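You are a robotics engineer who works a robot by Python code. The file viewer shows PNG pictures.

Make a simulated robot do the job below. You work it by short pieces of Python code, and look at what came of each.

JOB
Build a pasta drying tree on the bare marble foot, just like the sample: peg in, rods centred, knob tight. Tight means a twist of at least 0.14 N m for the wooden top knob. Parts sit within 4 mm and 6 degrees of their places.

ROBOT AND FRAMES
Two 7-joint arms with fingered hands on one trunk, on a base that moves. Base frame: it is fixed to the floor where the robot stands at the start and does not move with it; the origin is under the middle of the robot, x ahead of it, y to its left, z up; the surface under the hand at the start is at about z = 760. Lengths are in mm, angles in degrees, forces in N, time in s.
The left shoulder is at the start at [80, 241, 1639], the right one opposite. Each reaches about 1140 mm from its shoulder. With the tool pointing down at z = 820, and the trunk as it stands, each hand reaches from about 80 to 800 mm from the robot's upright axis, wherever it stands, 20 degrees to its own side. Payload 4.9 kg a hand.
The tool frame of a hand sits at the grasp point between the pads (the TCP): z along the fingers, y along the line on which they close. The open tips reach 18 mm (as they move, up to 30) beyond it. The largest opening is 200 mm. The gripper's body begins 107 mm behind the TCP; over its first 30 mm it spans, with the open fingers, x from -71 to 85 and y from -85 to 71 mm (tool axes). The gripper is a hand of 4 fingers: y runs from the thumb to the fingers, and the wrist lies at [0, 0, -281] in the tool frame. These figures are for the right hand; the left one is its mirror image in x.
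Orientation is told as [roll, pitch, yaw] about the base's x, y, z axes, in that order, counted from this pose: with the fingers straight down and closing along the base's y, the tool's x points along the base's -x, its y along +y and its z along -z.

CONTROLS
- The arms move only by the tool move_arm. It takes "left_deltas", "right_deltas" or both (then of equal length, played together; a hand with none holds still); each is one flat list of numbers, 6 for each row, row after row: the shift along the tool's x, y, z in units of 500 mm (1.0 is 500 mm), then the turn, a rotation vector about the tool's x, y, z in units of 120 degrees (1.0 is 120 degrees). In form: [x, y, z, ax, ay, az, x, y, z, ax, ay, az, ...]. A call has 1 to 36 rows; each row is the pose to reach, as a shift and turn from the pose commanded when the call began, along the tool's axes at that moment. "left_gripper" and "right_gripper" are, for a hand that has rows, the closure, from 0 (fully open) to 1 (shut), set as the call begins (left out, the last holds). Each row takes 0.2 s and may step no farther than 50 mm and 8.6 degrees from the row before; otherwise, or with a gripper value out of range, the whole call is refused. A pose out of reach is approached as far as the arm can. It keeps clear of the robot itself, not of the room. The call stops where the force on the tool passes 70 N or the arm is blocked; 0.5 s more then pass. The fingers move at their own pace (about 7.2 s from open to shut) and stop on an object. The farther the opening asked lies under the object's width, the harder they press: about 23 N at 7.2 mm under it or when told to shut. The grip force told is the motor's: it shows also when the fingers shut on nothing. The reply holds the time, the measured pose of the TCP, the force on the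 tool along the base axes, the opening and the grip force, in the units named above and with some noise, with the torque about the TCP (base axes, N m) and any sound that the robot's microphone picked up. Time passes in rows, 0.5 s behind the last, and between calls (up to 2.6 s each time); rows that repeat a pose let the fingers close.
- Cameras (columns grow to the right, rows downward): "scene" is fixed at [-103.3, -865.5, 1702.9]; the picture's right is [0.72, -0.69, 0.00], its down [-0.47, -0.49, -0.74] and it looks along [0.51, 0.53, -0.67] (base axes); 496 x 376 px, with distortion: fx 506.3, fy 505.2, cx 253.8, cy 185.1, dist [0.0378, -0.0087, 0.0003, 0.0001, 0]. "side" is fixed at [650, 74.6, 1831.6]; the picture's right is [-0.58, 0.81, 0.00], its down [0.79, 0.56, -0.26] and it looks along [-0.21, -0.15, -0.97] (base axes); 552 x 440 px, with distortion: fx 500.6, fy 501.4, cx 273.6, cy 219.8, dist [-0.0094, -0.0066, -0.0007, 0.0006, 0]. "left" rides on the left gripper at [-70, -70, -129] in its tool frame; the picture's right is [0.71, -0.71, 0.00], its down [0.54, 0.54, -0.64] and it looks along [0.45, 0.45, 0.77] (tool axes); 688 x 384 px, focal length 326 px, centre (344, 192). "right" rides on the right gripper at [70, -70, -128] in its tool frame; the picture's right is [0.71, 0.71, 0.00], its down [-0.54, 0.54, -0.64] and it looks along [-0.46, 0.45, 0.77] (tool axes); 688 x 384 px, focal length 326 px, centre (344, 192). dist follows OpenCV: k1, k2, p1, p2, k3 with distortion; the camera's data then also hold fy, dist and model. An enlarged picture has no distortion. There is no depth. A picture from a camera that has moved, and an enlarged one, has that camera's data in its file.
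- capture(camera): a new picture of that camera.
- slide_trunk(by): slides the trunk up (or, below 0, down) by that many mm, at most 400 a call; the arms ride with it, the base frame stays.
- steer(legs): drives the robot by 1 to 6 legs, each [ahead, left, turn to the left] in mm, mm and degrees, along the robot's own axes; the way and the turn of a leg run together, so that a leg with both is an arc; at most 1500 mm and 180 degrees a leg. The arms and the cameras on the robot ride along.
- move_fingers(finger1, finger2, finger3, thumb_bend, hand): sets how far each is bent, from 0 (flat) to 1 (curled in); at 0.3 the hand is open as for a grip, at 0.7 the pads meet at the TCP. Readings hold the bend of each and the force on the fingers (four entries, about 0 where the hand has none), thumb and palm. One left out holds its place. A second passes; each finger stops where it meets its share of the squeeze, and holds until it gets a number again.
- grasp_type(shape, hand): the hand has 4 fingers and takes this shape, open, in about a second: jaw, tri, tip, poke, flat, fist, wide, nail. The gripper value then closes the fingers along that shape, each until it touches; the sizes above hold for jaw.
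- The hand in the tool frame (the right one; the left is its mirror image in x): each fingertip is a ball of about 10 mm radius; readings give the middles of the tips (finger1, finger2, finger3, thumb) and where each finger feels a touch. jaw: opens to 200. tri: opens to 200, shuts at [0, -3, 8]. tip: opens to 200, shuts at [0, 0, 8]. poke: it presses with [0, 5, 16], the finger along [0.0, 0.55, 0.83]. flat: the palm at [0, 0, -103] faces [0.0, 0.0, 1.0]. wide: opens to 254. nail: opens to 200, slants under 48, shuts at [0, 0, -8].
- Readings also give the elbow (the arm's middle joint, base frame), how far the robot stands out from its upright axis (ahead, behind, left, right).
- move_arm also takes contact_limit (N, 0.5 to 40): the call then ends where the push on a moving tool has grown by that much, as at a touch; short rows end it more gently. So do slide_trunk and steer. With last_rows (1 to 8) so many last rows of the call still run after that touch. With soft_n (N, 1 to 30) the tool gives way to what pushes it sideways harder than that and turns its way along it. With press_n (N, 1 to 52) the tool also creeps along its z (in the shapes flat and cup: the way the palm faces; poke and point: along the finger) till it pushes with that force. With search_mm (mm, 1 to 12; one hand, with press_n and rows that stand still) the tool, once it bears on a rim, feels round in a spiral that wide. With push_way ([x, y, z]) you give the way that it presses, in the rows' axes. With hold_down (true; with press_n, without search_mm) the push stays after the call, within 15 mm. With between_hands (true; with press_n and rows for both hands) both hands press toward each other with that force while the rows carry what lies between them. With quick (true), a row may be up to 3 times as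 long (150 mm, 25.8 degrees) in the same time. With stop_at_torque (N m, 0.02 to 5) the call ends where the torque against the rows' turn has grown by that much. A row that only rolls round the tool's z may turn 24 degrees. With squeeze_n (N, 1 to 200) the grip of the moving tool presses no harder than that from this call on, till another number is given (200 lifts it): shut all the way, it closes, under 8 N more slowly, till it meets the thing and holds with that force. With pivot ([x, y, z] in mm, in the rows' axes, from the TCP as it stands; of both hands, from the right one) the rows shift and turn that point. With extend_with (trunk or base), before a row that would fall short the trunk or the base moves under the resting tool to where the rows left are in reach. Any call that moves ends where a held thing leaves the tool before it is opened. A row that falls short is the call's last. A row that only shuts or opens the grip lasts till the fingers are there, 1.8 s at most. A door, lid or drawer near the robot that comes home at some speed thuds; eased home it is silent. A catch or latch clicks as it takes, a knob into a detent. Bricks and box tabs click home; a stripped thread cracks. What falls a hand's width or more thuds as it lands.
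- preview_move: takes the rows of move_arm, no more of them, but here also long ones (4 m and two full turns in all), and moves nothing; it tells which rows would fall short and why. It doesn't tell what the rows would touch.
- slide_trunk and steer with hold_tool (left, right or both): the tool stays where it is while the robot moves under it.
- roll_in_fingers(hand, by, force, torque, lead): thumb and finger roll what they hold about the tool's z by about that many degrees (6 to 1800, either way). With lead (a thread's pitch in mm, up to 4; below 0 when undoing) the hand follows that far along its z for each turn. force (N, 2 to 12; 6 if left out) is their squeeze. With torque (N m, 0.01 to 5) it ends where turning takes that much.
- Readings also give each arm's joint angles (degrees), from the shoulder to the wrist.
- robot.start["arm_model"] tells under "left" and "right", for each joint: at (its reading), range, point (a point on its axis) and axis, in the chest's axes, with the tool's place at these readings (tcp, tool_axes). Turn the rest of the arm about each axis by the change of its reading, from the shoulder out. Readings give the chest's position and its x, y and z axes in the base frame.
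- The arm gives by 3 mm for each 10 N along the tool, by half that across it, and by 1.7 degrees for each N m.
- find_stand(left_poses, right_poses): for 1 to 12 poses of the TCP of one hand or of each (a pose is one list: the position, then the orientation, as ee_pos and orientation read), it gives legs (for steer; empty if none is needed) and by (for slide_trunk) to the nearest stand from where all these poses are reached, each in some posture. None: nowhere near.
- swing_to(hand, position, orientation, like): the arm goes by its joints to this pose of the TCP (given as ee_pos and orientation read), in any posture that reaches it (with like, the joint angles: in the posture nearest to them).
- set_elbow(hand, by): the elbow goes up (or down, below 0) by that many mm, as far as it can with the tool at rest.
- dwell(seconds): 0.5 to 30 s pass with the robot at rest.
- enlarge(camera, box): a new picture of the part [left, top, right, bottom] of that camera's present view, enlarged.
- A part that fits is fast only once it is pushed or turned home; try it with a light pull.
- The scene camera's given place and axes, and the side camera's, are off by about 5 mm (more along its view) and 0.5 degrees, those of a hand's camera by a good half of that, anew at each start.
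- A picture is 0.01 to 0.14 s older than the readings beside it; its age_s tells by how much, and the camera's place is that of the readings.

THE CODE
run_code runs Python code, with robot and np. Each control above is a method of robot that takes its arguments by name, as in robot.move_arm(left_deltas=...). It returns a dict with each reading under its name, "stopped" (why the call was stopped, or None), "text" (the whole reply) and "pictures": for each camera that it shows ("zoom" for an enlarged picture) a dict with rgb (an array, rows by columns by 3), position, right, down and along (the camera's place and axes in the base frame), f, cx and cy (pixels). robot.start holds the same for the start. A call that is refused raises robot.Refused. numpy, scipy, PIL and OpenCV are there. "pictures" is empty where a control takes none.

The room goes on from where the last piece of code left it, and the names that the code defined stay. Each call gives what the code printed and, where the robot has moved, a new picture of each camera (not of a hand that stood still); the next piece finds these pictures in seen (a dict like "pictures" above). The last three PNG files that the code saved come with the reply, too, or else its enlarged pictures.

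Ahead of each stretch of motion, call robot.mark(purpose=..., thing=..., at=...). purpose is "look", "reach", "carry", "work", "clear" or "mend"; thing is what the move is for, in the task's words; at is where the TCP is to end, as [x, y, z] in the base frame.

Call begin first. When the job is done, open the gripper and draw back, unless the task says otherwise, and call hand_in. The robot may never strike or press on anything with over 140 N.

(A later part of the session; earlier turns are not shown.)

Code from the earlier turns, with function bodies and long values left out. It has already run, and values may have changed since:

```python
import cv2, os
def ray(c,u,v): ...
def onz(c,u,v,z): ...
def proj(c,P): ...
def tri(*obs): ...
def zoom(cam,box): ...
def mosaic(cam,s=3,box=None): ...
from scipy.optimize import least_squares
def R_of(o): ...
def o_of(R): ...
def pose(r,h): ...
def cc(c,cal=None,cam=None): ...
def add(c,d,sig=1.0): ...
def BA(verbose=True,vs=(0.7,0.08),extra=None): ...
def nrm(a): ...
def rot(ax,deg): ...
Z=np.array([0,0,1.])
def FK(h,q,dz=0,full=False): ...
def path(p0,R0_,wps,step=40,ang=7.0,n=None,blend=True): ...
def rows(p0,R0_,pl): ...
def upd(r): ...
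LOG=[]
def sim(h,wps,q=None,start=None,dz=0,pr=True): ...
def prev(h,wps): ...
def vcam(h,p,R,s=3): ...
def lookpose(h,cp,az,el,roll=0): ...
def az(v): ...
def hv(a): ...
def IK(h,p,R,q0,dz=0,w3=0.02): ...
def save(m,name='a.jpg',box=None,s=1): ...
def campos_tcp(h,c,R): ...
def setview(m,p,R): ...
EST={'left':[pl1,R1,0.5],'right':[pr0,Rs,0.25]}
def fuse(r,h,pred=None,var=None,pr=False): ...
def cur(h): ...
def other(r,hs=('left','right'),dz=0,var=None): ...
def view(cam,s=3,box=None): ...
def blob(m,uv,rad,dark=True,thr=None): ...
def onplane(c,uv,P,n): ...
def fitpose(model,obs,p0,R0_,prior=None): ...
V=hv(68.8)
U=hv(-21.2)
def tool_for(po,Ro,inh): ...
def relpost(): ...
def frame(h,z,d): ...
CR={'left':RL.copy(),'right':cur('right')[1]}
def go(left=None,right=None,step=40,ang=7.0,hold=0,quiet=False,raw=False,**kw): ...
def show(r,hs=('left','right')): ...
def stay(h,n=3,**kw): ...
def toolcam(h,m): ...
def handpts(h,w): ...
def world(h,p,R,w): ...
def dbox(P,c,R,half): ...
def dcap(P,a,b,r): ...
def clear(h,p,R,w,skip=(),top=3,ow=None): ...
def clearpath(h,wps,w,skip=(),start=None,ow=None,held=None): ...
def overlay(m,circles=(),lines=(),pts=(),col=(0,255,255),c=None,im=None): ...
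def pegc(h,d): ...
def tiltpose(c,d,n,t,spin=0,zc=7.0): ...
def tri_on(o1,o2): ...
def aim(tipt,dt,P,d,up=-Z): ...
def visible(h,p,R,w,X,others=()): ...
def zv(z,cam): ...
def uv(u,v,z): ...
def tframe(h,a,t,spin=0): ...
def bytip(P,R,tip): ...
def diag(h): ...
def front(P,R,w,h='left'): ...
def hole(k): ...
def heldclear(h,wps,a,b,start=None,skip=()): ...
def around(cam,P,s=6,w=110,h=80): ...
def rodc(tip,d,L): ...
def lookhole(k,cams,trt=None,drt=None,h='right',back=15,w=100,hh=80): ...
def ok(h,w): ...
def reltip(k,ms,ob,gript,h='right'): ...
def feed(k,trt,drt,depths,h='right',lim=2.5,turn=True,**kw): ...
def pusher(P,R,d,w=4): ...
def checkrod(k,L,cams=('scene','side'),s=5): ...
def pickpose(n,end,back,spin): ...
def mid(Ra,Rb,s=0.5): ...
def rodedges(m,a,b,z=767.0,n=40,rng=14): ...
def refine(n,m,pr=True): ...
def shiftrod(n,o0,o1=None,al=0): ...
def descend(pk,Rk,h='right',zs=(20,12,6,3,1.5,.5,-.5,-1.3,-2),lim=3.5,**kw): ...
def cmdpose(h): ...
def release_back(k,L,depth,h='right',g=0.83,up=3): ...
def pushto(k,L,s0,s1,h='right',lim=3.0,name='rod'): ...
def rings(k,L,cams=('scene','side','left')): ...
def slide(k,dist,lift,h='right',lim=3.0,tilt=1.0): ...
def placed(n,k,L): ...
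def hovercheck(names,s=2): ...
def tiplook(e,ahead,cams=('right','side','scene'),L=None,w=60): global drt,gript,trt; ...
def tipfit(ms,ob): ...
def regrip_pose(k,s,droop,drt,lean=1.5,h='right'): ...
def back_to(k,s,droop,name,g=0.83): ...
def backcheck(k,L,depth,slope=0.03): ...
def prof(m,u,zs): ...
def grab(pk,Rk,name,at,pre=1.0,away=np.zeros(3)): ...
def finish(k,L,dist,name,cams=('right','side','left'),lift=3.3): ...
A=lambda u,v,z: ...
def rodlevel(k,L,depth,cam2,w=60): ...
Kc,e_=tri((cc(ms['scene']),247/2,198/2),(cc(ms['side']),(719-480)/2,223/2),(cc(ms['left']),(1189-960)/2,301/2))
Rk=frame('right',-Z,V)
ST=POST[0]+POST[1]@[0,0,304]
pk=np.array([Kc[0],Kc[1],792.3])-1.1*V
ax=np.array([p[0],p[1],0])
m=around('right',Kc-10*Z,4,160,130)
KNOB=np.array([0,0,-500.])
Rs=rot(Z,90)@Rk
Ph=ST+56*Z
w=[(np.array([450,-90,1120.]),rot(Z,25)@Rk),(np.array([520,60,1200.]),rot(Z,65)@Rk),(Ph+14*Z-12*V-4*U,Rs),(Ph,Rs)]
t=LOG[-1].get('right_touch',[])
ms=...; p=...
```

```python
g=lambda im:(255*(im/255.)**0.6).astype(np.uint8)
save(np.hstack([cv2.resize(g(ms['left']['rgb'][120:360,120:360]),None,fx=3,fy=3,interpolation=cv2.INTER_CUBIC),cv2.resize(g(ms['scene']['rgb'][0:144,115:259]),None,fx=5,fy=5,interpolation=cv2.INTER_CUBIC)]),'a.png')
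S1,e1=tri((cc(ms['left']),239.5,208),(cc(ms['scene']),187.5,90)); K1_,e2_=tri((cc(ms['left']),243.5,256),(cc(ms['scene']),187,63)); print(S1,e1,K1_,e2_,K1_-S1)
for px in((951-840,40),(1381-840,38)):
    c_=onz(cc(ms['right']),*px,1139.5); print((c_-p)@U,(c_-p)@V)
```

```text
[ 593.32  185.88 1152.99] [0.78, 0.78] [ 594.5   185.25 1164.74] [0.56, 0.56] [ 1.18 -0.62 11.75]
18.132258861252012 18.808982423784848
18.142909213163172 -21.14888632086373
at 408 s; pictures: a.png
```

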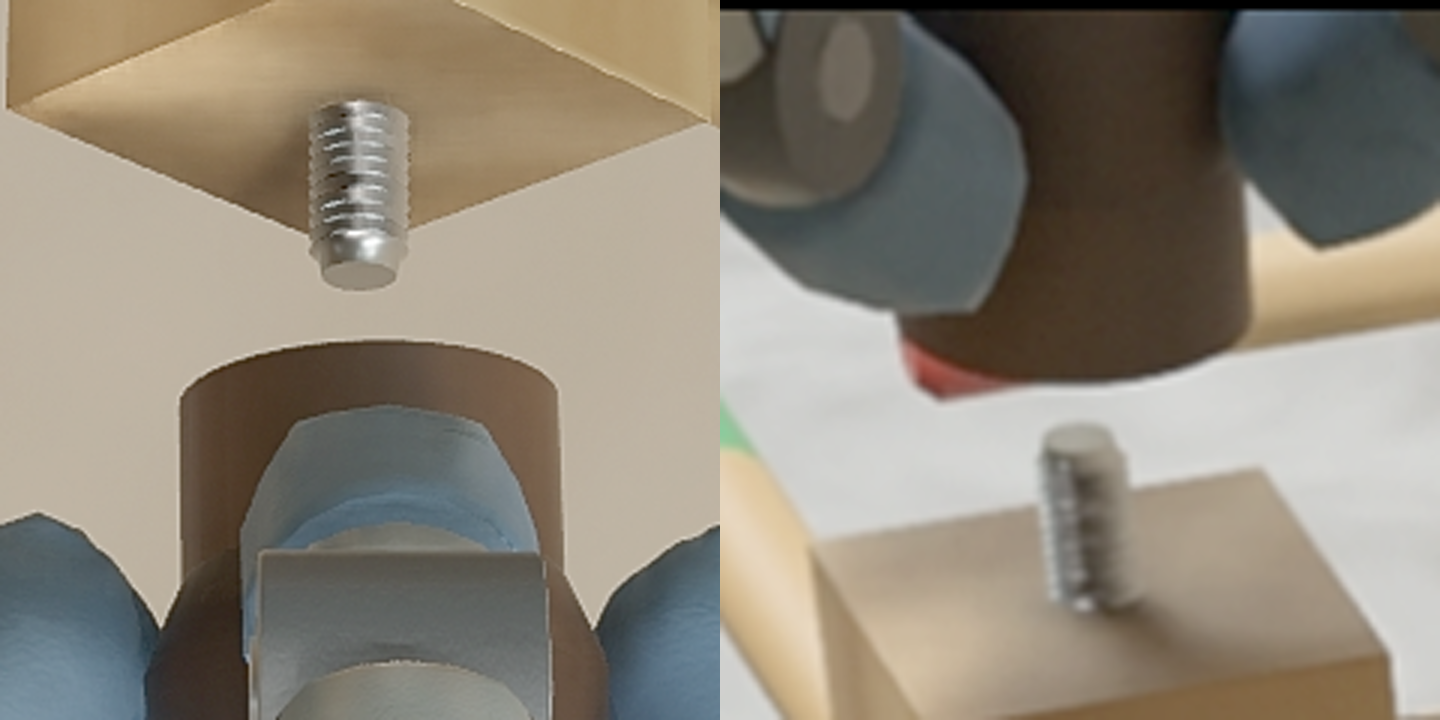

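```python
S1,e1=tri((cc(ms['left']),239.7,211.7),(cc(ms['scene']),186.4,87.6)); K1_,e2_=tri((cc(ms['left']),243,255),(cc(ms['scene']),185.7,62.4)); off=K1_-S1; print(S1,off,off@U,off@V)
p,R=cur('right')
o=(off@U*0.8+0.2*2.7)*U+(0.4*off@V+0.6*0.1)*V
P0=p-o-off[2]*Z
r=go(right=[(P0+z_*Z,Rs) for z_ in (7,3,1,0,-1,-2,-3,-4,-5,-6,-7,-8)],raw=True,contact_limit=3); diag('right'); print('depth',P0[2]-cur('right')[0][2])
def knoblook(name='a.png'):
    a=view('left',6,[307,155,367,205]); b=view('scene',6,[140,0,190,40])
    save(np.hstack([cv2.resize(g(a['rgb']),None,fx=2,fy=2,interpolation=cv2.INTER_CUBIC),cv2.resize(g(b['rgb']),None,fx=2.5,fy=2.5,interpolation=cv2.INTER_CUBIC)]),name); return a,b
a,b=knoblook()
```

```text
[ 593.18  186.19 1154.04] [ 1.   -0.41 10.78] 1.079205677596706 -0.016175358980724953
    right est [ 592.26  188.15 1176.61] ee-pred [-1.41  0.29 -0.07] cam-pred [-1.6  -1.19  1.29]
    ang err [ 0.08 -0.18  0.1 ]
t 410.2 stopped: None {}
  right p [591.6, 188.6, 1176.3] o [-0.2, 0.0, 113.9] F [0.2, -0.1, -0.7] T [0.02, -0.03, 0.01] w 35.3 gf 5.6 ff [5.0, 3.5, 4.0, 0.0, 4.8, 0.0] q [ -18.   32.  -35.   74.   18. -100. -152.]
    tips [[26.9, -0.6, 7.0], [-0.2, 26.2, 7.0], [-24.9, -0.2, 7.5], [-0.1, -25.5, 6.8]] {'right_touch': [[19.1, 0.0, 5.9], [-0.1, 19.4, 5.2], [-18.4, -1.1, 4.9], [-0.4, -19.8, 6.1]]}
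   tips [[-19.4, 18.6, 7.0], [18.7, 18.4, 7.0], [17.5, -17.7, 7.5], [-18.0, -18.1, 6.8]] touch [[-13.5, 13.5, 5.9], [13.8, 13.6, 5.2], [12.2, -13.8, 4.9], [-13.7, -14.3, 6.1]]
depth 7.759993080167533
at 410 s; pictures: scene, right, side, a.png
```

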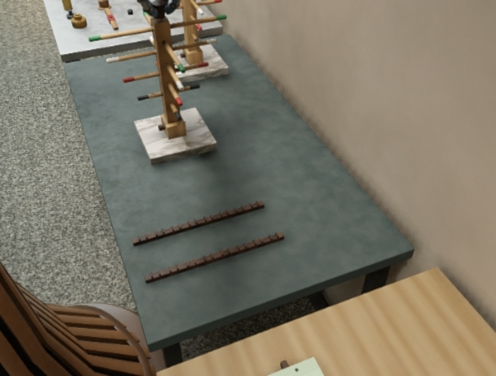

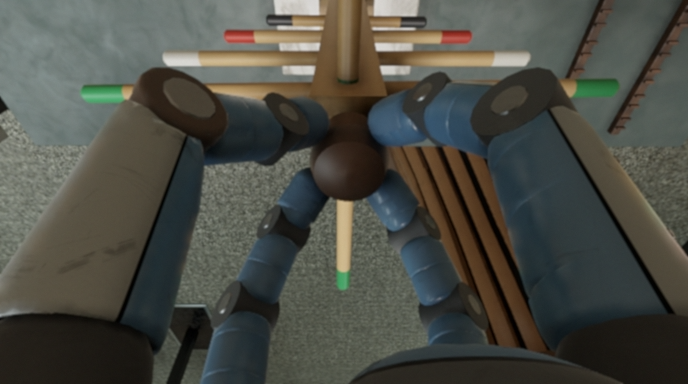

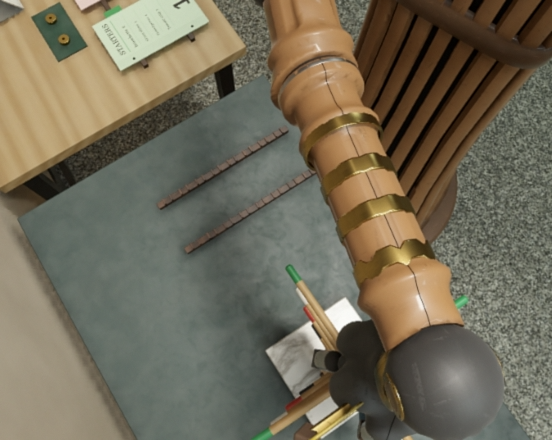

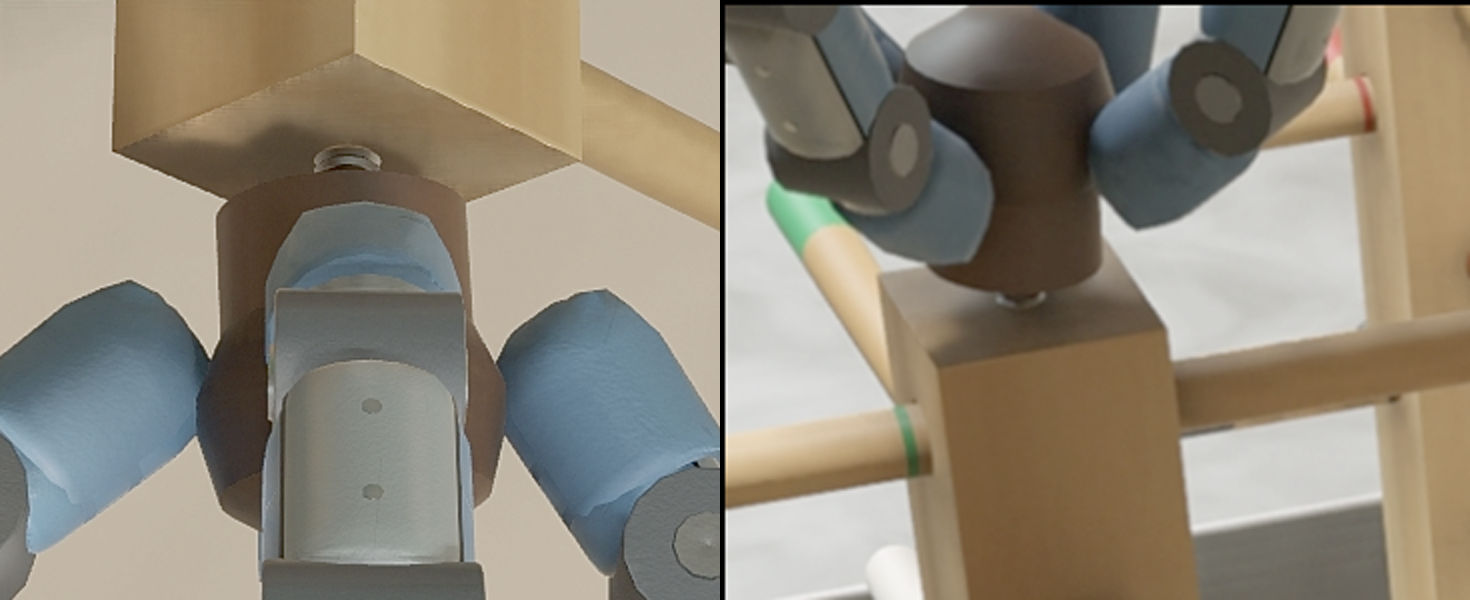

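```python
p,R=cur('right'); lr=nrm(np.array(a['right'])*[1,1,0]); print(lr)
P1=p+0.6*lr
r=go(right=[(P1-z_*Z,Rs) for z_ in np.arange(0.8,8.1,0.8)],raw=True,contact_limit=3); diag('right'); print('down',p[2]-cur('right')[0][2],cmdpose('right'))
a,b=knoblook()
```

```text
[0.89 0.45 0.  ]
    right est [ 592.86  188.43 1168.97] ee-pred [0.01 0.67 0.89] cam-pred [ 0.42 -1.01  1.05]
    ang err [ 0.08 -0.18  0.1 ]
t 412.5 stopped: None {}
  right p [592.8, 189.1, 1169.5] o [-0.2, 0.0, 113.9] F [-0.4, 0.9, -1.0] T [0.02, 0.0, 0.0] w 34.3 gf 5.8 ff [2.8, 2.9, 2.9, 0.1, 2.1, 0.0] q [ -18.   32.  -35.   72.   18.  -98. -152.]
    tips [[24.3, -0.8, 6.1], [-0.1, 23.4, 6.0], [-22.7, 0.2, 6.5], [-0.4, -23.1, 6.8]] {'right_touch': [[16.4, -0.6, 5.2], [0.7, 15.9, 4.8], [-14.6, 0.2, 5.3], [0.1, -14.5, 5.2]]}
   tips [[-17.7, 16.6, 6.1], [16.6, 16.5, 6.0], [16.2, -15.9, 6.5], [-16.1, -16.6, 6.8]] touch [[-12.0, 11.2, 5.2], [10.7, 11.7, 4.8], [10.5, -10.2, 5.3], [-10.3, -10.2, 5.2]]
down 7.635643043890241 [ 593.07  187.47 1168.85]
at 413 s; pictures: scene, right, side, a.png
```

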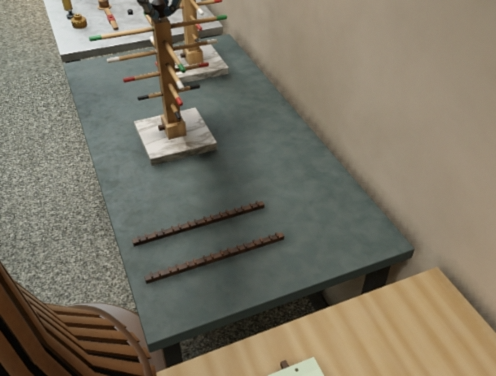

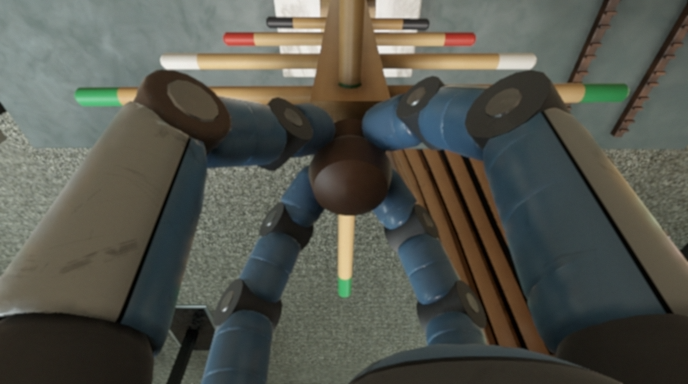

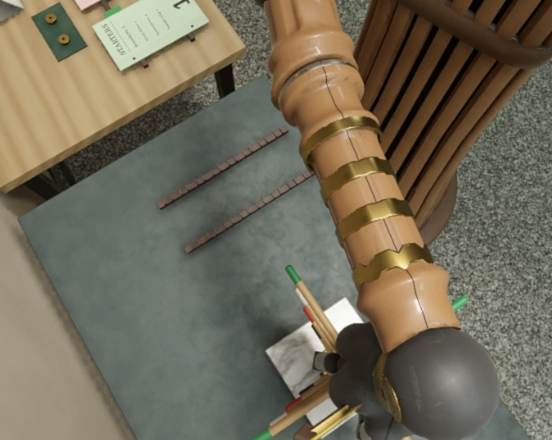

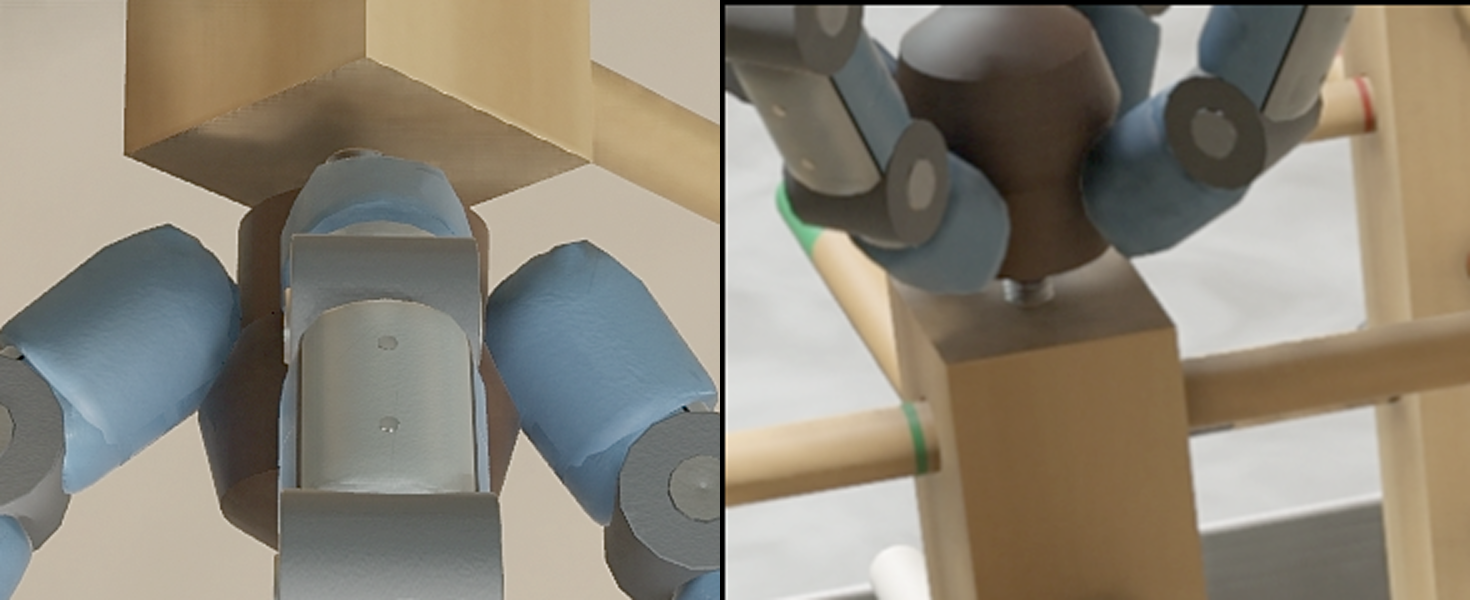

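```python
p,R=cur('right'); Pg=np.array([592.8,187.6,1180.2])
robot.mark(purpose='mend',thing='top knob',at=Pg.round().tolist())
r=go(right=[(p,CR['right']),((p+Pg)/2,Rs),(Pg,Rs)],raw=True,right_gripper=0.76,squeeze_n=200); diag('right')
a,b=knoblook()
p,R=cur('right'); ax=np.array([p[0],p[1],0]); m=around('right',p-20*Z,4,160,150)
zb=1146.5; save(overlay(m,[(ax+zb*Z,Z,14.9),(ax+(zb+24)*Z,Z,18.8),(ax+(zb+34.2)*Z,Z,16)],[(ax+1139.8*Z+20*U-20*V,ax+1139.8*Z+20*U+20*V)],im=g(m['rgb'])),'b.png',s=1.3)
```

```text
right est [ 592.64  187.47 1180.05] ee-pred [-0.6 -0.6 -1. ] cam-pred [-0.27 -0.09  0.36]
    ang err [ 0.21 -0.23  0.1 ]
t 414.3 stopped: None {}
  right p [592.2, 187.0, 1179.2] o [-0.3, -0.1, 113.9] F [0.2, 0.3, -0.6] T [0.02, -0.01, -0.02] w 48.7 gf 0.2 ff [0.0, 0.0, 0.0, 0.0, 0.0, 0.1] q [ -18.   32.  -35.   74.   18. -100. -152.]
    tips [[34.1, -0.2, 7.6], [0.9, 32.8, 8.3], [-32.8, -0.3, 7.4], [-0.3, -32.9, 7.6]] {}
   tips [[-24.3, 24.0, 7.6], [22.6, 23.8, 8.3], [23.0, -23.4, 7.4], [-23.1, -23.5, 7.6]] touch []
at 414 s; pictures: scene, right, side, a.png, b.png
```

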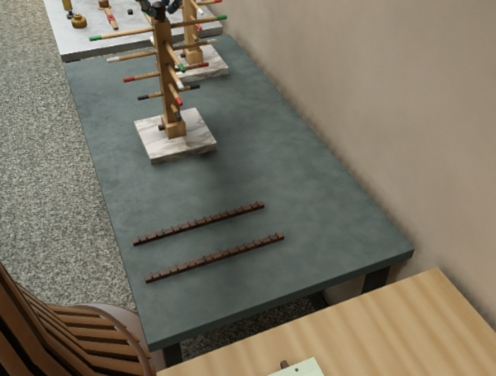

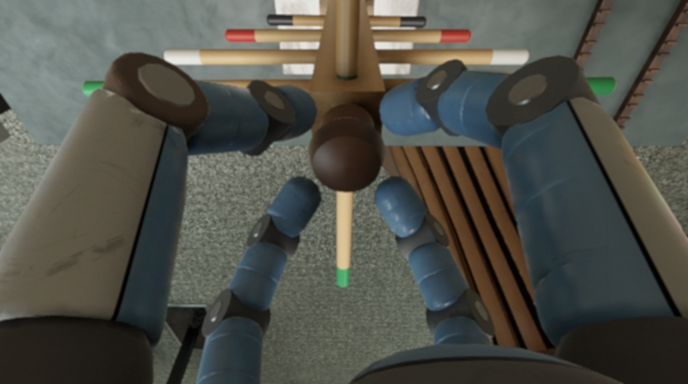

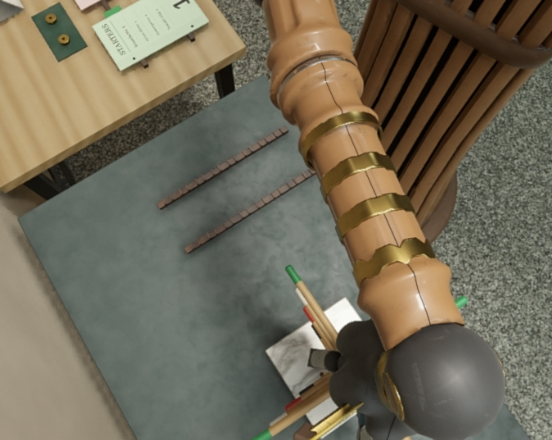

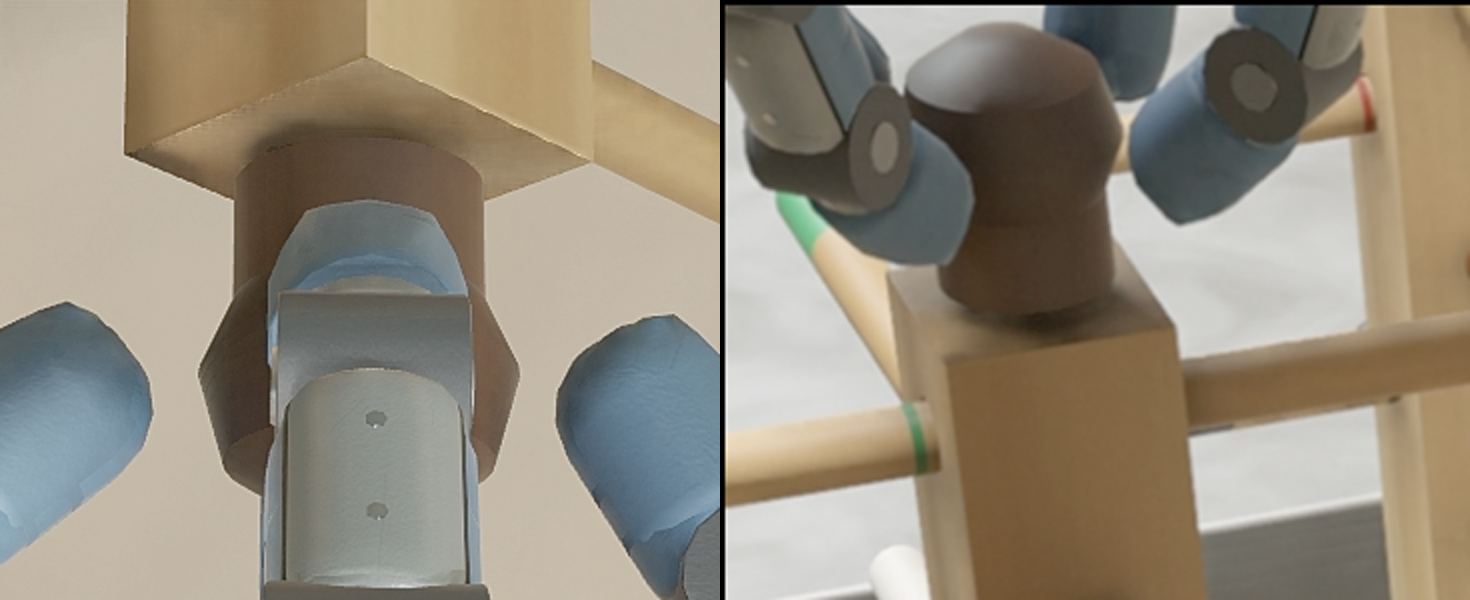

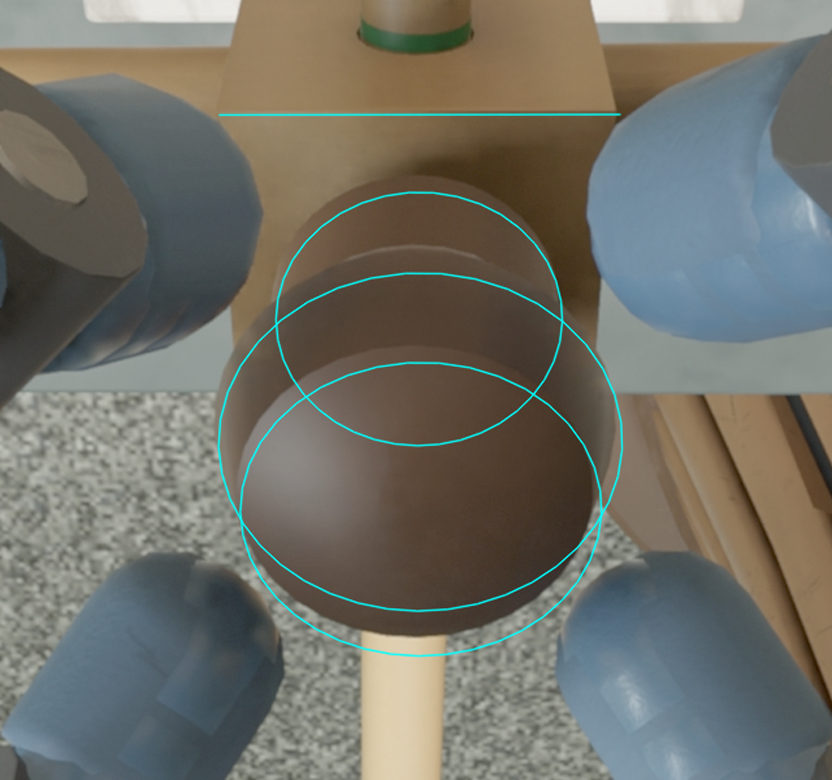

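```python
p,R=cur('right'); Pg=p+0.5*lr-2.8*Z
robot.mark(purpose='work',thing='top knob',at=Pg.round().tolist())
r=go(right=[(Pg,Rs)],raw=True,quiet=True)
r=stay('right',2,right_gripper=1.0,squeeze_n=8); diag('right')
def turn(angs,**kw):
    r=upd(robot.move_arm(right_deltas=[x for a_ in angs for x in(0,0,0,0,0,a_/120)],**kw))
    for k in('left','right'): fuse(r,k)
    CR['right']=EST['right'][1].copy() if r['stopped'] else CR['right']@rot([0,0,1.],angs[-1])
    show(r,['right']); print([l for l in r['text'].split('\n') if 'sound' in l or 'heard' in l]); return r
t=LOG[-1].get('right_touch',[])
if len(t)==4 and all(x is not None for x in t):
    r=turn([8]+list(np.linspace(26,306,15))+[314],stop_at_torque=0.12)
a,b=knoblook()
```

```text
t 416.7 stopped: None {}
  right p [592.9, 186.4, 1177.0] o [-0.2, 0.0, 113.9] F [0.1, 0.0, 0.1] T [0.03, -0.01, 0.01] w 35.1 gf 5.7 ff [5.6, 5.7, 4.9, 0.0, 5.7, 0.0] q [ -18.   32.  -35.   73.   18.  -99. -152.]
    tips [[25.5, -0.8, 7.8], [-0.7, 26.3, 7.3], [-26.3, 0.2, 7.8], [-0.6, -26.4, 6.9]] {'right_mean force': [0.03, 0.18, 0.32], 'right_touch': [[17.6, 0.3, 9.0], [-0.2, 18.2, 8.9], [-19.0, -0.3, 9.4], [0.2, -17.7, 9.2]]}
   tips [[-18.6, 17.5, 7.8], [19.1, 18.1, 7.3], [18.7, -18.5, 7.8], [-18.2, -19.1, 6.9]] touch [[-12.2, 12.7, 9.0], [13.0, 12.7, 8.9], [13.2, -13.6, 9.4], [-12.7, -12.4, 9.2]]
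t 420.6 stopped: None {}
  right p [593.3, 189.2, 1176.0] o [0.2, -0.3, 159.6] F [-0.6, -0.5, 0.2] T [-0.01, -0.02, 0.05] w 34.2 gf 6.0 ff [6.7, 5.8, 6.3, 0.0, 5.5, 0.1] q [ -56.   31.   26.   73.  -13. -100.  141.]
    tips [[25.5, -0.8, 7.8], [0.3, 25.7, 6.1], [-26.0, -0.6, 6.4], [-0.4, -26.5, 8.7]] {'right_touch': [[18.1, -0.2, 10.5], [0.2, 18.2, 8.4], [-19.4, -0.7, 8.7], [0.2, -17.7, 10.5]]}
[]
at 421 s; pictures: scene, right, side, a.png
```

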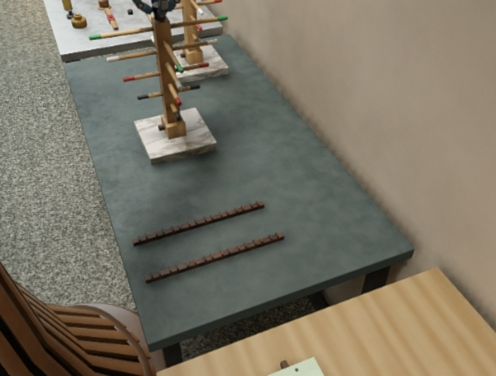

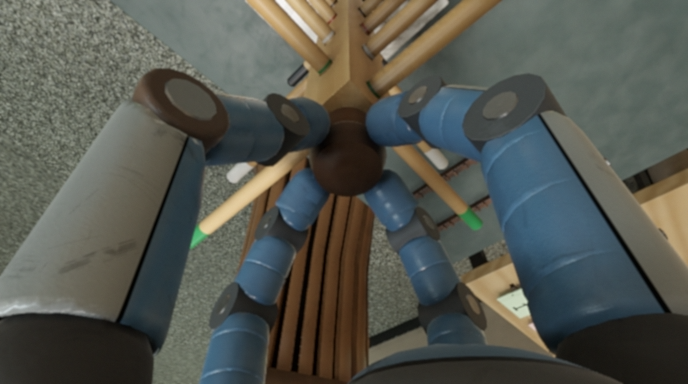

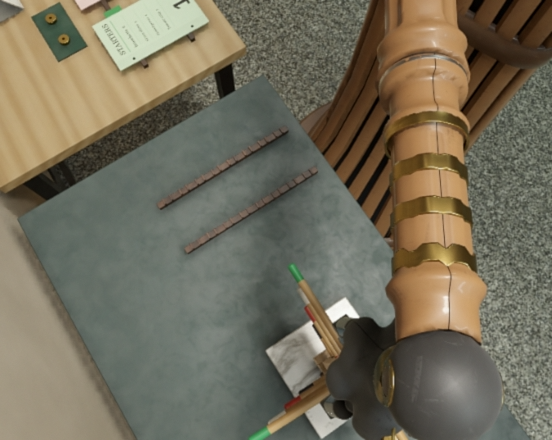

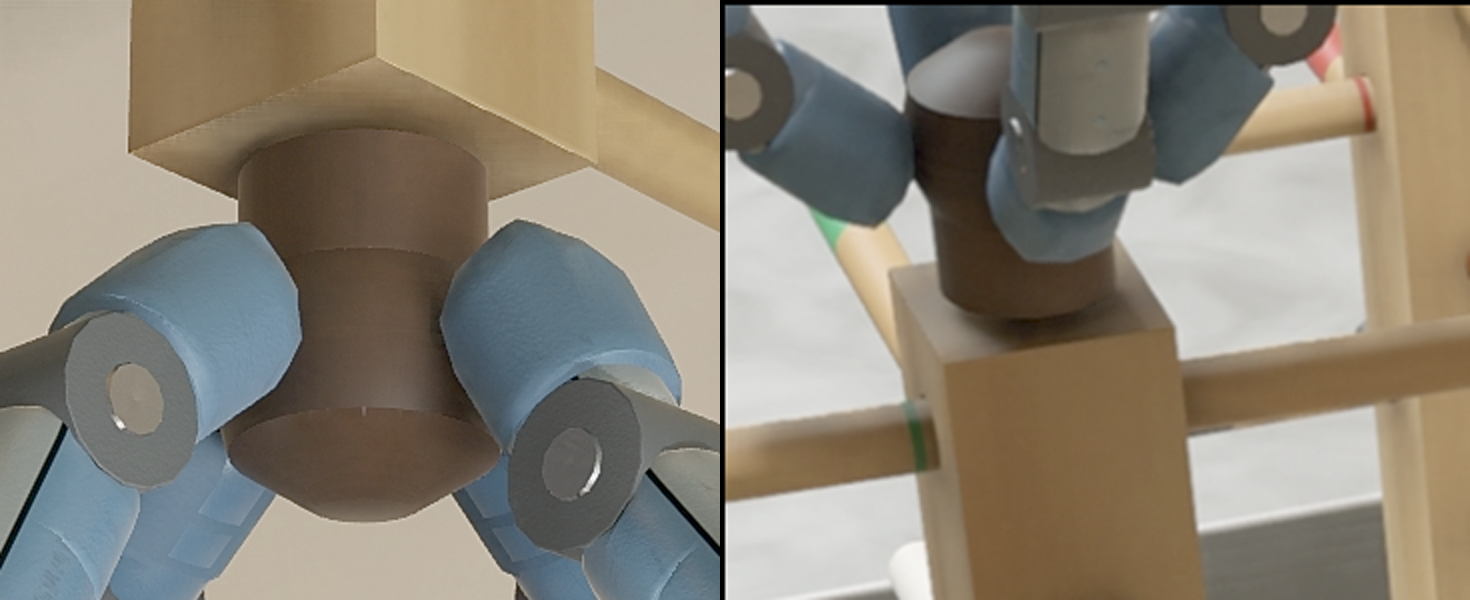

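```python
def rewind(ang,dz=0.0):
    n=int(np.ceil(ang/23)); angs=[0,-8]+list(-np.linspace(8,ang,n+1)[1:])
    r=turn(angs,right_gripper=0.77,squeeze_n=200); return r
r=rewind(314)
a,b=knoblook(); print(cmdpose('right'))
```

```text
t 425.1 stopped: None {}
  right p [591.8, 186.2, 1177.1] o [0.1, 0.0, 114.0] F [0.0, -1.1, 0.1] T [0.04, 0.02, -0.01] w 46.9 gf 0.0 ff [0.0, 0.0, 0.1, 0.1, 0.1, 0.0] q [ -18.   32.  -35.   73.   18. -100. -152.]
    tips [[32.4, -0.7, 8.7], [-0.8, 31.9, 8.4], [-33.6, 0.4, 7.5], [0.4, -31.4, 7.5]] {}
[]
[ 592.95  187.15 1178.03]
at 425 s; pictures: scene, right, side, a.png
```

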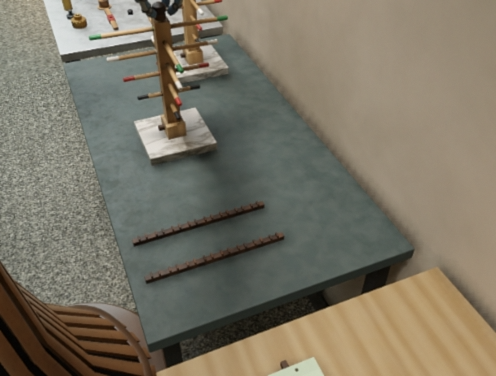

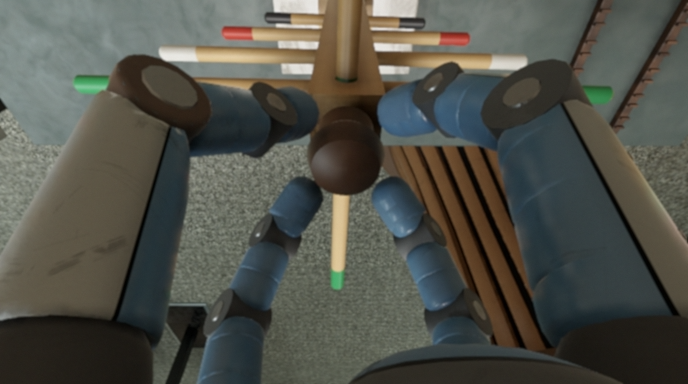

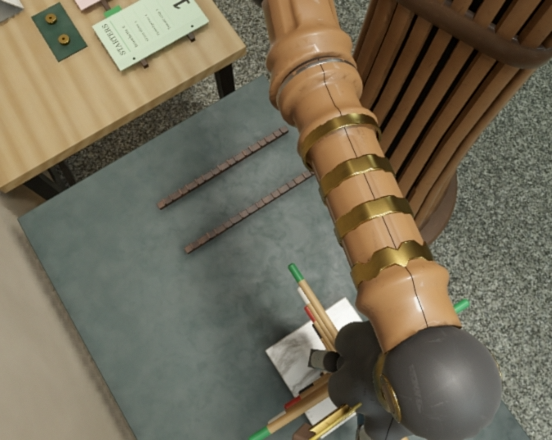

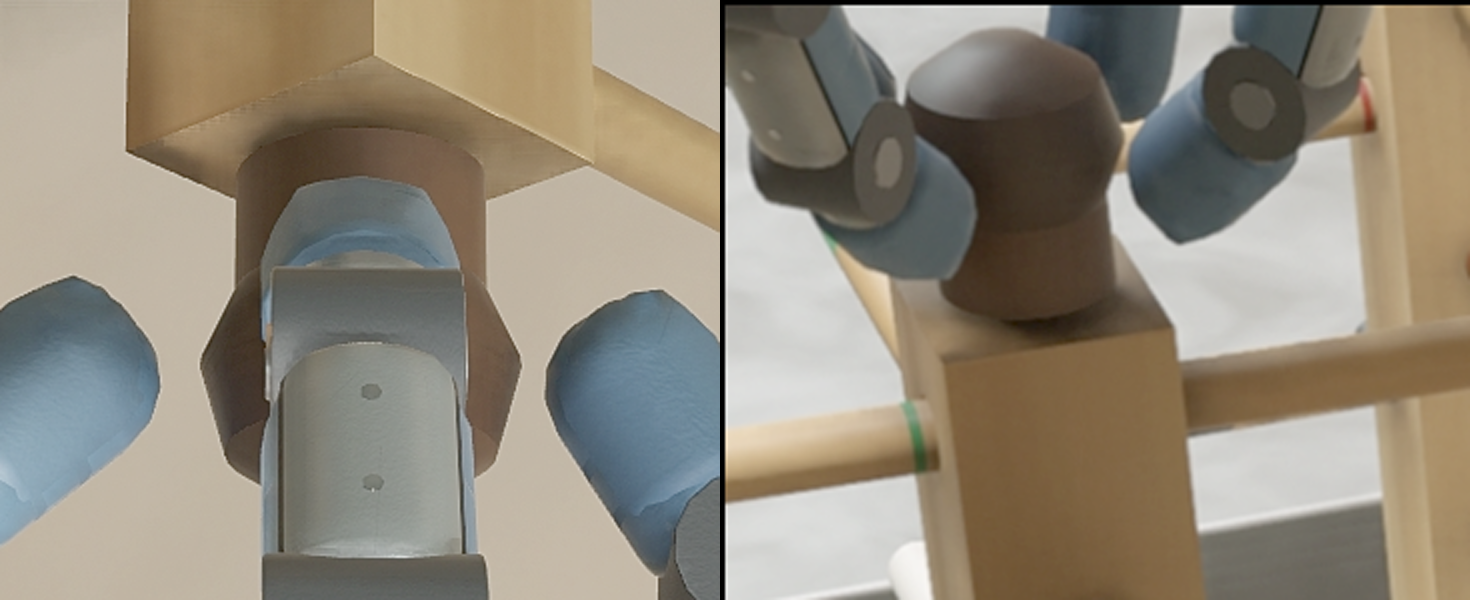

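```python
def regrip(shift,sq=8):
    v=CR['right'].T@shift/500
    r=upd(robot.move_arm(right_deltas=[*v,0,0,0]*5,right_gripper=1.0,squeeze_n=sq))
    fuse(r,'left'); fuse(r,'right',EST['right'][0]+shift,EST['right'][2]+0.1); show(r,['right'])
    t=LOG[-1].get('right_touch',[]); return len(t)==4 and all(x is not None for x in t)
if regrip(0.6*lr-1.2*Z):
    r=turn([8]+list(np.linspace(26,306,15))+[314],stop_at_torque=0.12)
a,b=knoblook()
```

```text
t 426.3 stopped: None {}
  right p [593.5, 187.7, 1176.5] o [0.1, 0.1, 113.9] F [-0.2, 0.0, -0.8] T [-0.02, -0.04, 0.02] w 32.8 gf 7.9 ff [7.1, 7.8, 6.8, 0.0, 7.8, 0.1] q [ -18.   32.  -35.   73.   18.  -99. -152.]
    tips [[25.1, -0.5, 8.4], [0.1, 26.0, 7.9], [-25.9, 0.4, 8.2], [-0.3, -26.0, 8.2]] {'right_mean force': [0.08, 0.06, 0.99], 'right_touch': [[17.9, 0.1, 9.3], [-0.4, 18.6, 9.0], [-18.7, 0.7, 7.9], [0.5, -18.1, 9.0]]}
t 430.8 stopped: None {}
  right p [593.4, 188.0, 1176.3] o [0.0, 0.1, 159.8] F [-0.1, -0.2, 0.4] T [-0.01, 0.01, 0.03] w 31.6 gf 7.8 ff [5.8, 6.4, 6.0, 0.0, 6.6, 0.0] q [ -56.   30.   26.   73.  -13. -100.  141.]
    tips [[25.1, -0.5, 8.4], [0.1, 26.0, 7.9], [-25.5, -0.7, 8.6], [-0.3, -26.0, 8.2]] {'right_touch': [[17.7, -0.4, 9.6], [-0.1, 18.0, 10.1], [-18.9, -1.3, 9.7], [0.1, -17.7, 9.4]]}
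[]
at 431 s; pictures: scene, right, side, a.png
```

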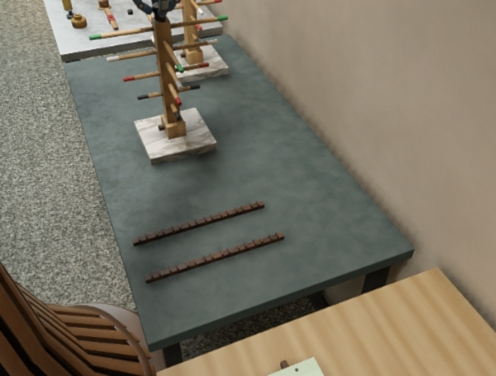

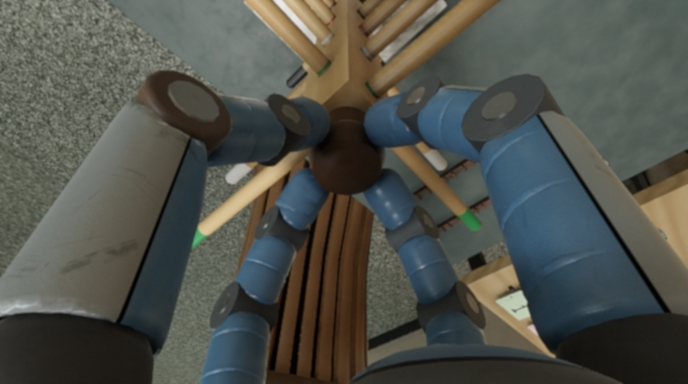

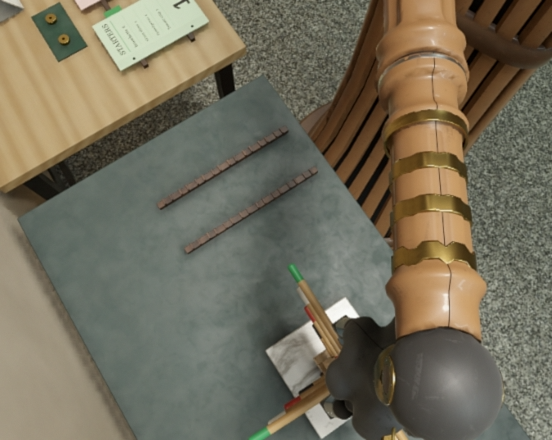

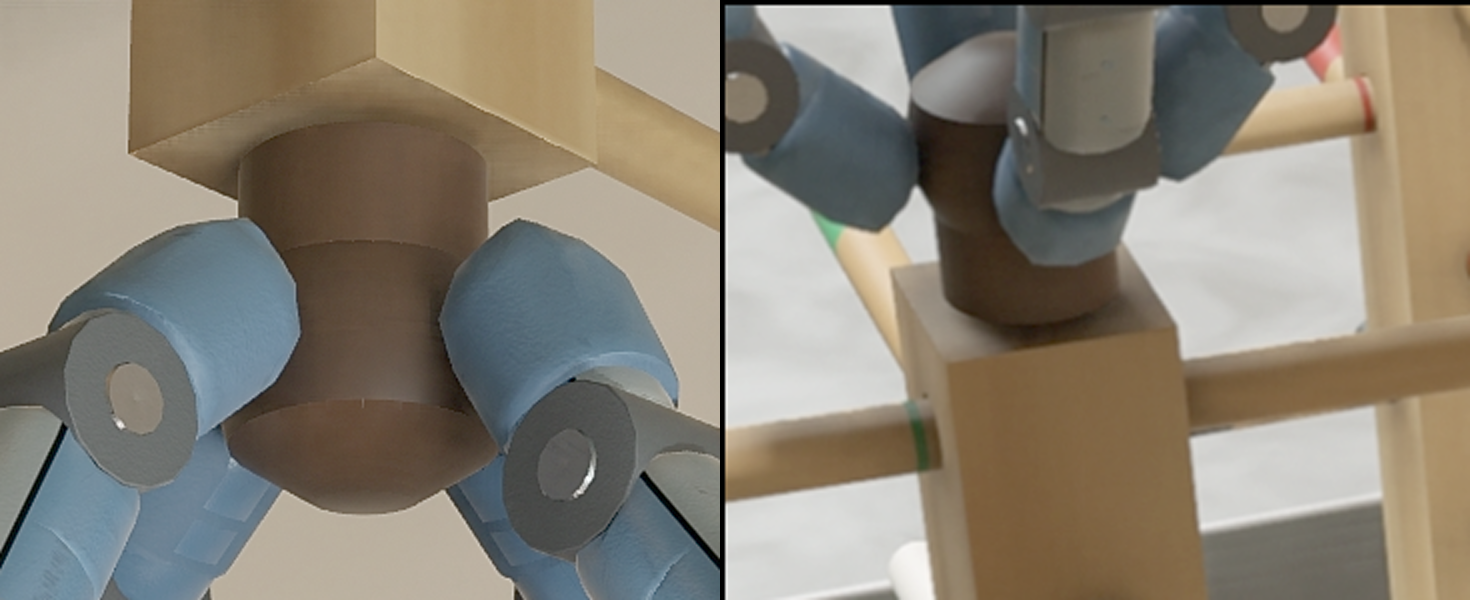

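```python
def gap(a,cl,cn,cr,arc):
    c=cc(a)
    def f(x):
        C=x[:3]; Rz=rot(Z,x[3]); P_=[C+Rz@(20*s*U+20*t*V) for s,t in((-1,-1),(-1,1),(1,1))]
        return np.concatenate([proj(c,P)-np.array(q)/2 for P,q in zip(P_,(cl,cn,cr))])
    s=least_squares(f,[*ST,0]); C=s.x[:3]; n=nrm((c['position']-C)*[1,1,0])
    y0=proj(c,C+15*n)[1]*2; y1=proj(c,C+15*n+Z)[1]*2
    print(s.x,s.fun.round(1),'seated arc',y0,'gap',(arc-y0)/(y1-y0))
gap(a,(129,153),(377,57),(597,164),120)
```

```text
[ 592.76  186.96 1139.44   -1.26] [-0.1  0.3  0.2 -0.1 -0.1 -0.2] seated arc 105.99506810139917 gap 1.8021567162327679
at 431 s; pictures: none, as the robot has not moved
```

```python
r=rewind(314)
if regrip(-1.3*Z):
    r=turn([8]+list(np.linspace(26,306,16))+[314],stop_at_torque=0.11)
a,b=knoblook()
```

```text
t 436.0 stopped: None {}
  right p [594.3, 186.6, 1175.4] o [0.0, 0.3, 113.9] F [-0.2, 0.5, -0.2] T [0.0, -0.02, 0.03] w 44.7 gf 0.0 ff [0.0, 0.1, 0.0, 0.0, 0.0, 0.0] q [ -18.   32.  -36.   73.   18.  -99. -152.]
    tips [[32.5, 0.0, 8.0], [0.1, 32.8, 8.0], [-33.7, -0.5, 9.2], [1.1, -33.7, 7.4]] {}
[]
t 438.2 stopped: None {}
  right p [594.5, 186.7, 1173.1] o [0.0, 0.3, 113.9] F [-0.5, 0.3, -3.7] T [0.01, -0.03, 0.04] w 31.9 gf 8.3 ff [5.6, 6.5, 6.3, 0.0, 6.3, 0.0] q [ -18.   32.  -36.   73.   18.  -99. -152.]
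    tips [[26.4, -0.6, 8.3], [-0.3, 28.0, 8.1], [-25.8, -0.3, 7.0], [-0.4, -25.3, 8.2]] {'right_mean force': [-0.06, 0.36, -0.7], 'right_touch': [[18.0, -0.1, 8.0], [-0.4, 19.7, 8.6], [-18.8, 0.4, 8.3], [-0.5, -18.3, 7.8]]}
t 442.3 stopped: None {}
  right p [595.0, 187.5, 1175.1] o [0.2, -0.3, 159.6] F [0.3, -0.2, -4.8] T [-0.01, 0.0, 0.04] w 31.5 gf 8.3 ff [6.5, 7.4, 7.0, 0.0, 7.6, 0.0] q [ -56.   31.   26.   72.  -13. -100.  141.]
    tips [[26.4, -0.6, 8.3], [-0.3, 28.0, 8.1], [-25.7, 0.2, 8.3], [-0.4, -25.3, 8.2]] {'right_touch': [[17.7, 0.9, 7.5], [0.0, 19.0, 8.0], [-19.4, -0.3, 7.8], [-0.6, -18.3, 7.7]]}
[]
at 442 s; pictures: scene, side, a.png
```

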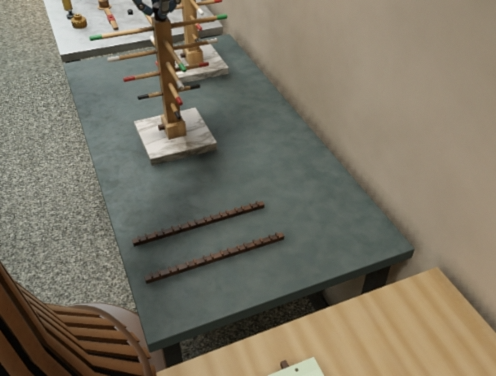

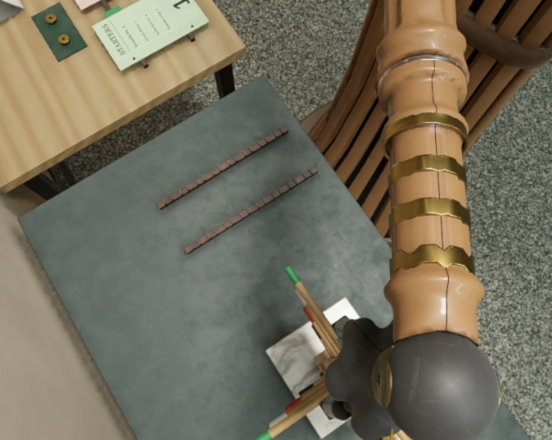

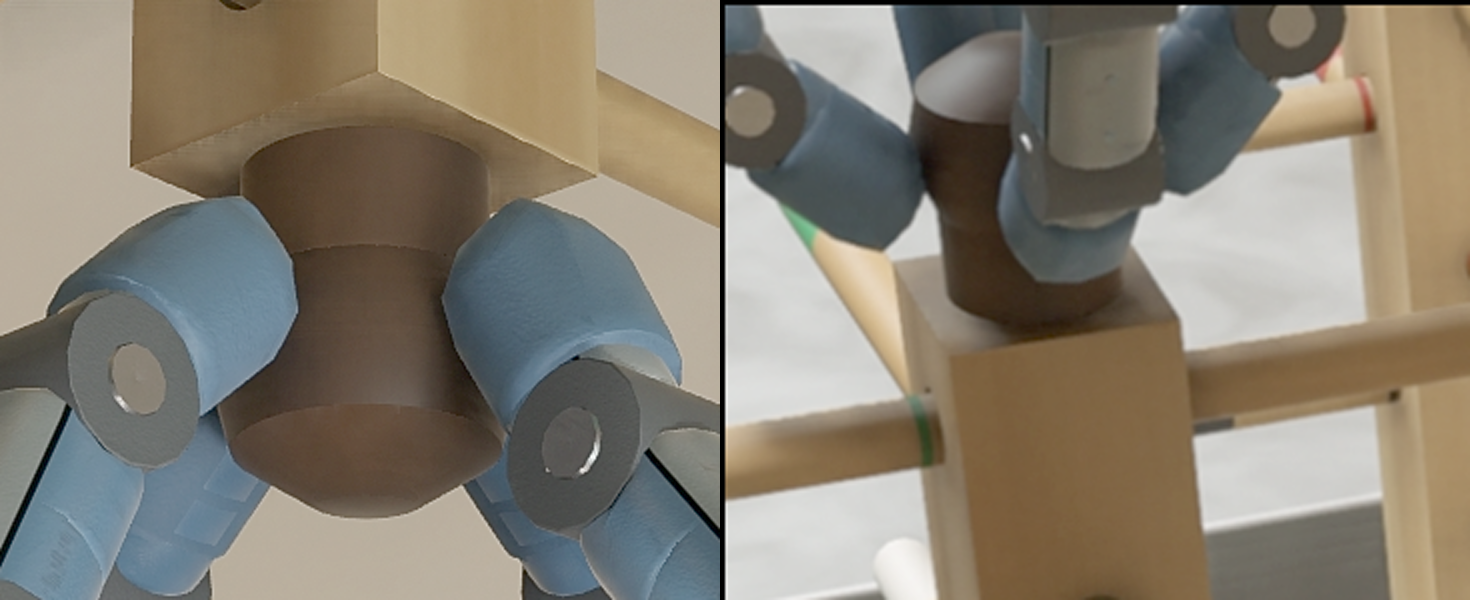

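```python
gap(a,(131,166),(379,71),(598,176),126)
r=upd(robot.move_arm(right_deltas=[0,0,1.2/500,0,0,0,0,0,2.4/500,0,0,0])); show(r,['right'])
r=upd(robot.move_arm(right_deltas=[0]*6+[0,0,-4.2/500,0,0,-6/120],right_gripper=0.77,squeeze_n=200)); CR['right']=CR['right']@rot([0,0,1.],-6)
r=turn(list(-np.linspace(0,308,15)[1:]))
a,b=knoblook(); print(cmdpose('right'))
```

```text
[ 593.68  185.59 1140.36   -1.25] [ 0.1  0.2  0.  -0.3 -0.1  0.1] seated arc 119.18481271775073 gap 0.8780563265543964
t 443.1 stopped: None {}
  right p [593.6, 187.7, 1173.8] o [0.2, -0.3, 159.8] F [-0.1, -0.3, 0.0] T [-0.04, -0.04, -0.02] w 31.5 gf 7.6 ff [6.5, 7.7, 7.2, 0.1, 7.7, 0.1] q [ -56.   31.   26.   72.  -13. -100.  141.]
    tips [[26.4, -0.6, 8.3], [-0.3, 28.0, 8.1], [-26.3, -0.8, 8.3], [-0.4, -25.3, 8.2]] {'right_touch': [[18.0, 0.5, 8.5], [-0.3, 18.6, 7.9], [-18.7, 0.7, 8.1], [-0.1, -18.6, 7.8]]}
t 448.0 stopped: None {}
  right p [593.6, 187.4, 1177.8] o [0.0, 0.0, 113.9] F [0.9, 0.3, 0.3] T [-0.01, -0.06, 0.03] w 45.3 gf 0.1 ff [0.0, 0.0, 0.0, 0.1, 0.0, 0.0] q [ -18.   32.  -36.   73.   18. -100. -152.]
    tips [[32.4, -0.1, 7.3], [0.2, 33.7, 8.7], [-33.6, -0.2, 8.5], [0.1, -32.9, 8.3]] {}
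[]
[ 593.7   187.34 1177.2 ]
at 448 s; pictures: scene, right, side, a.png
```

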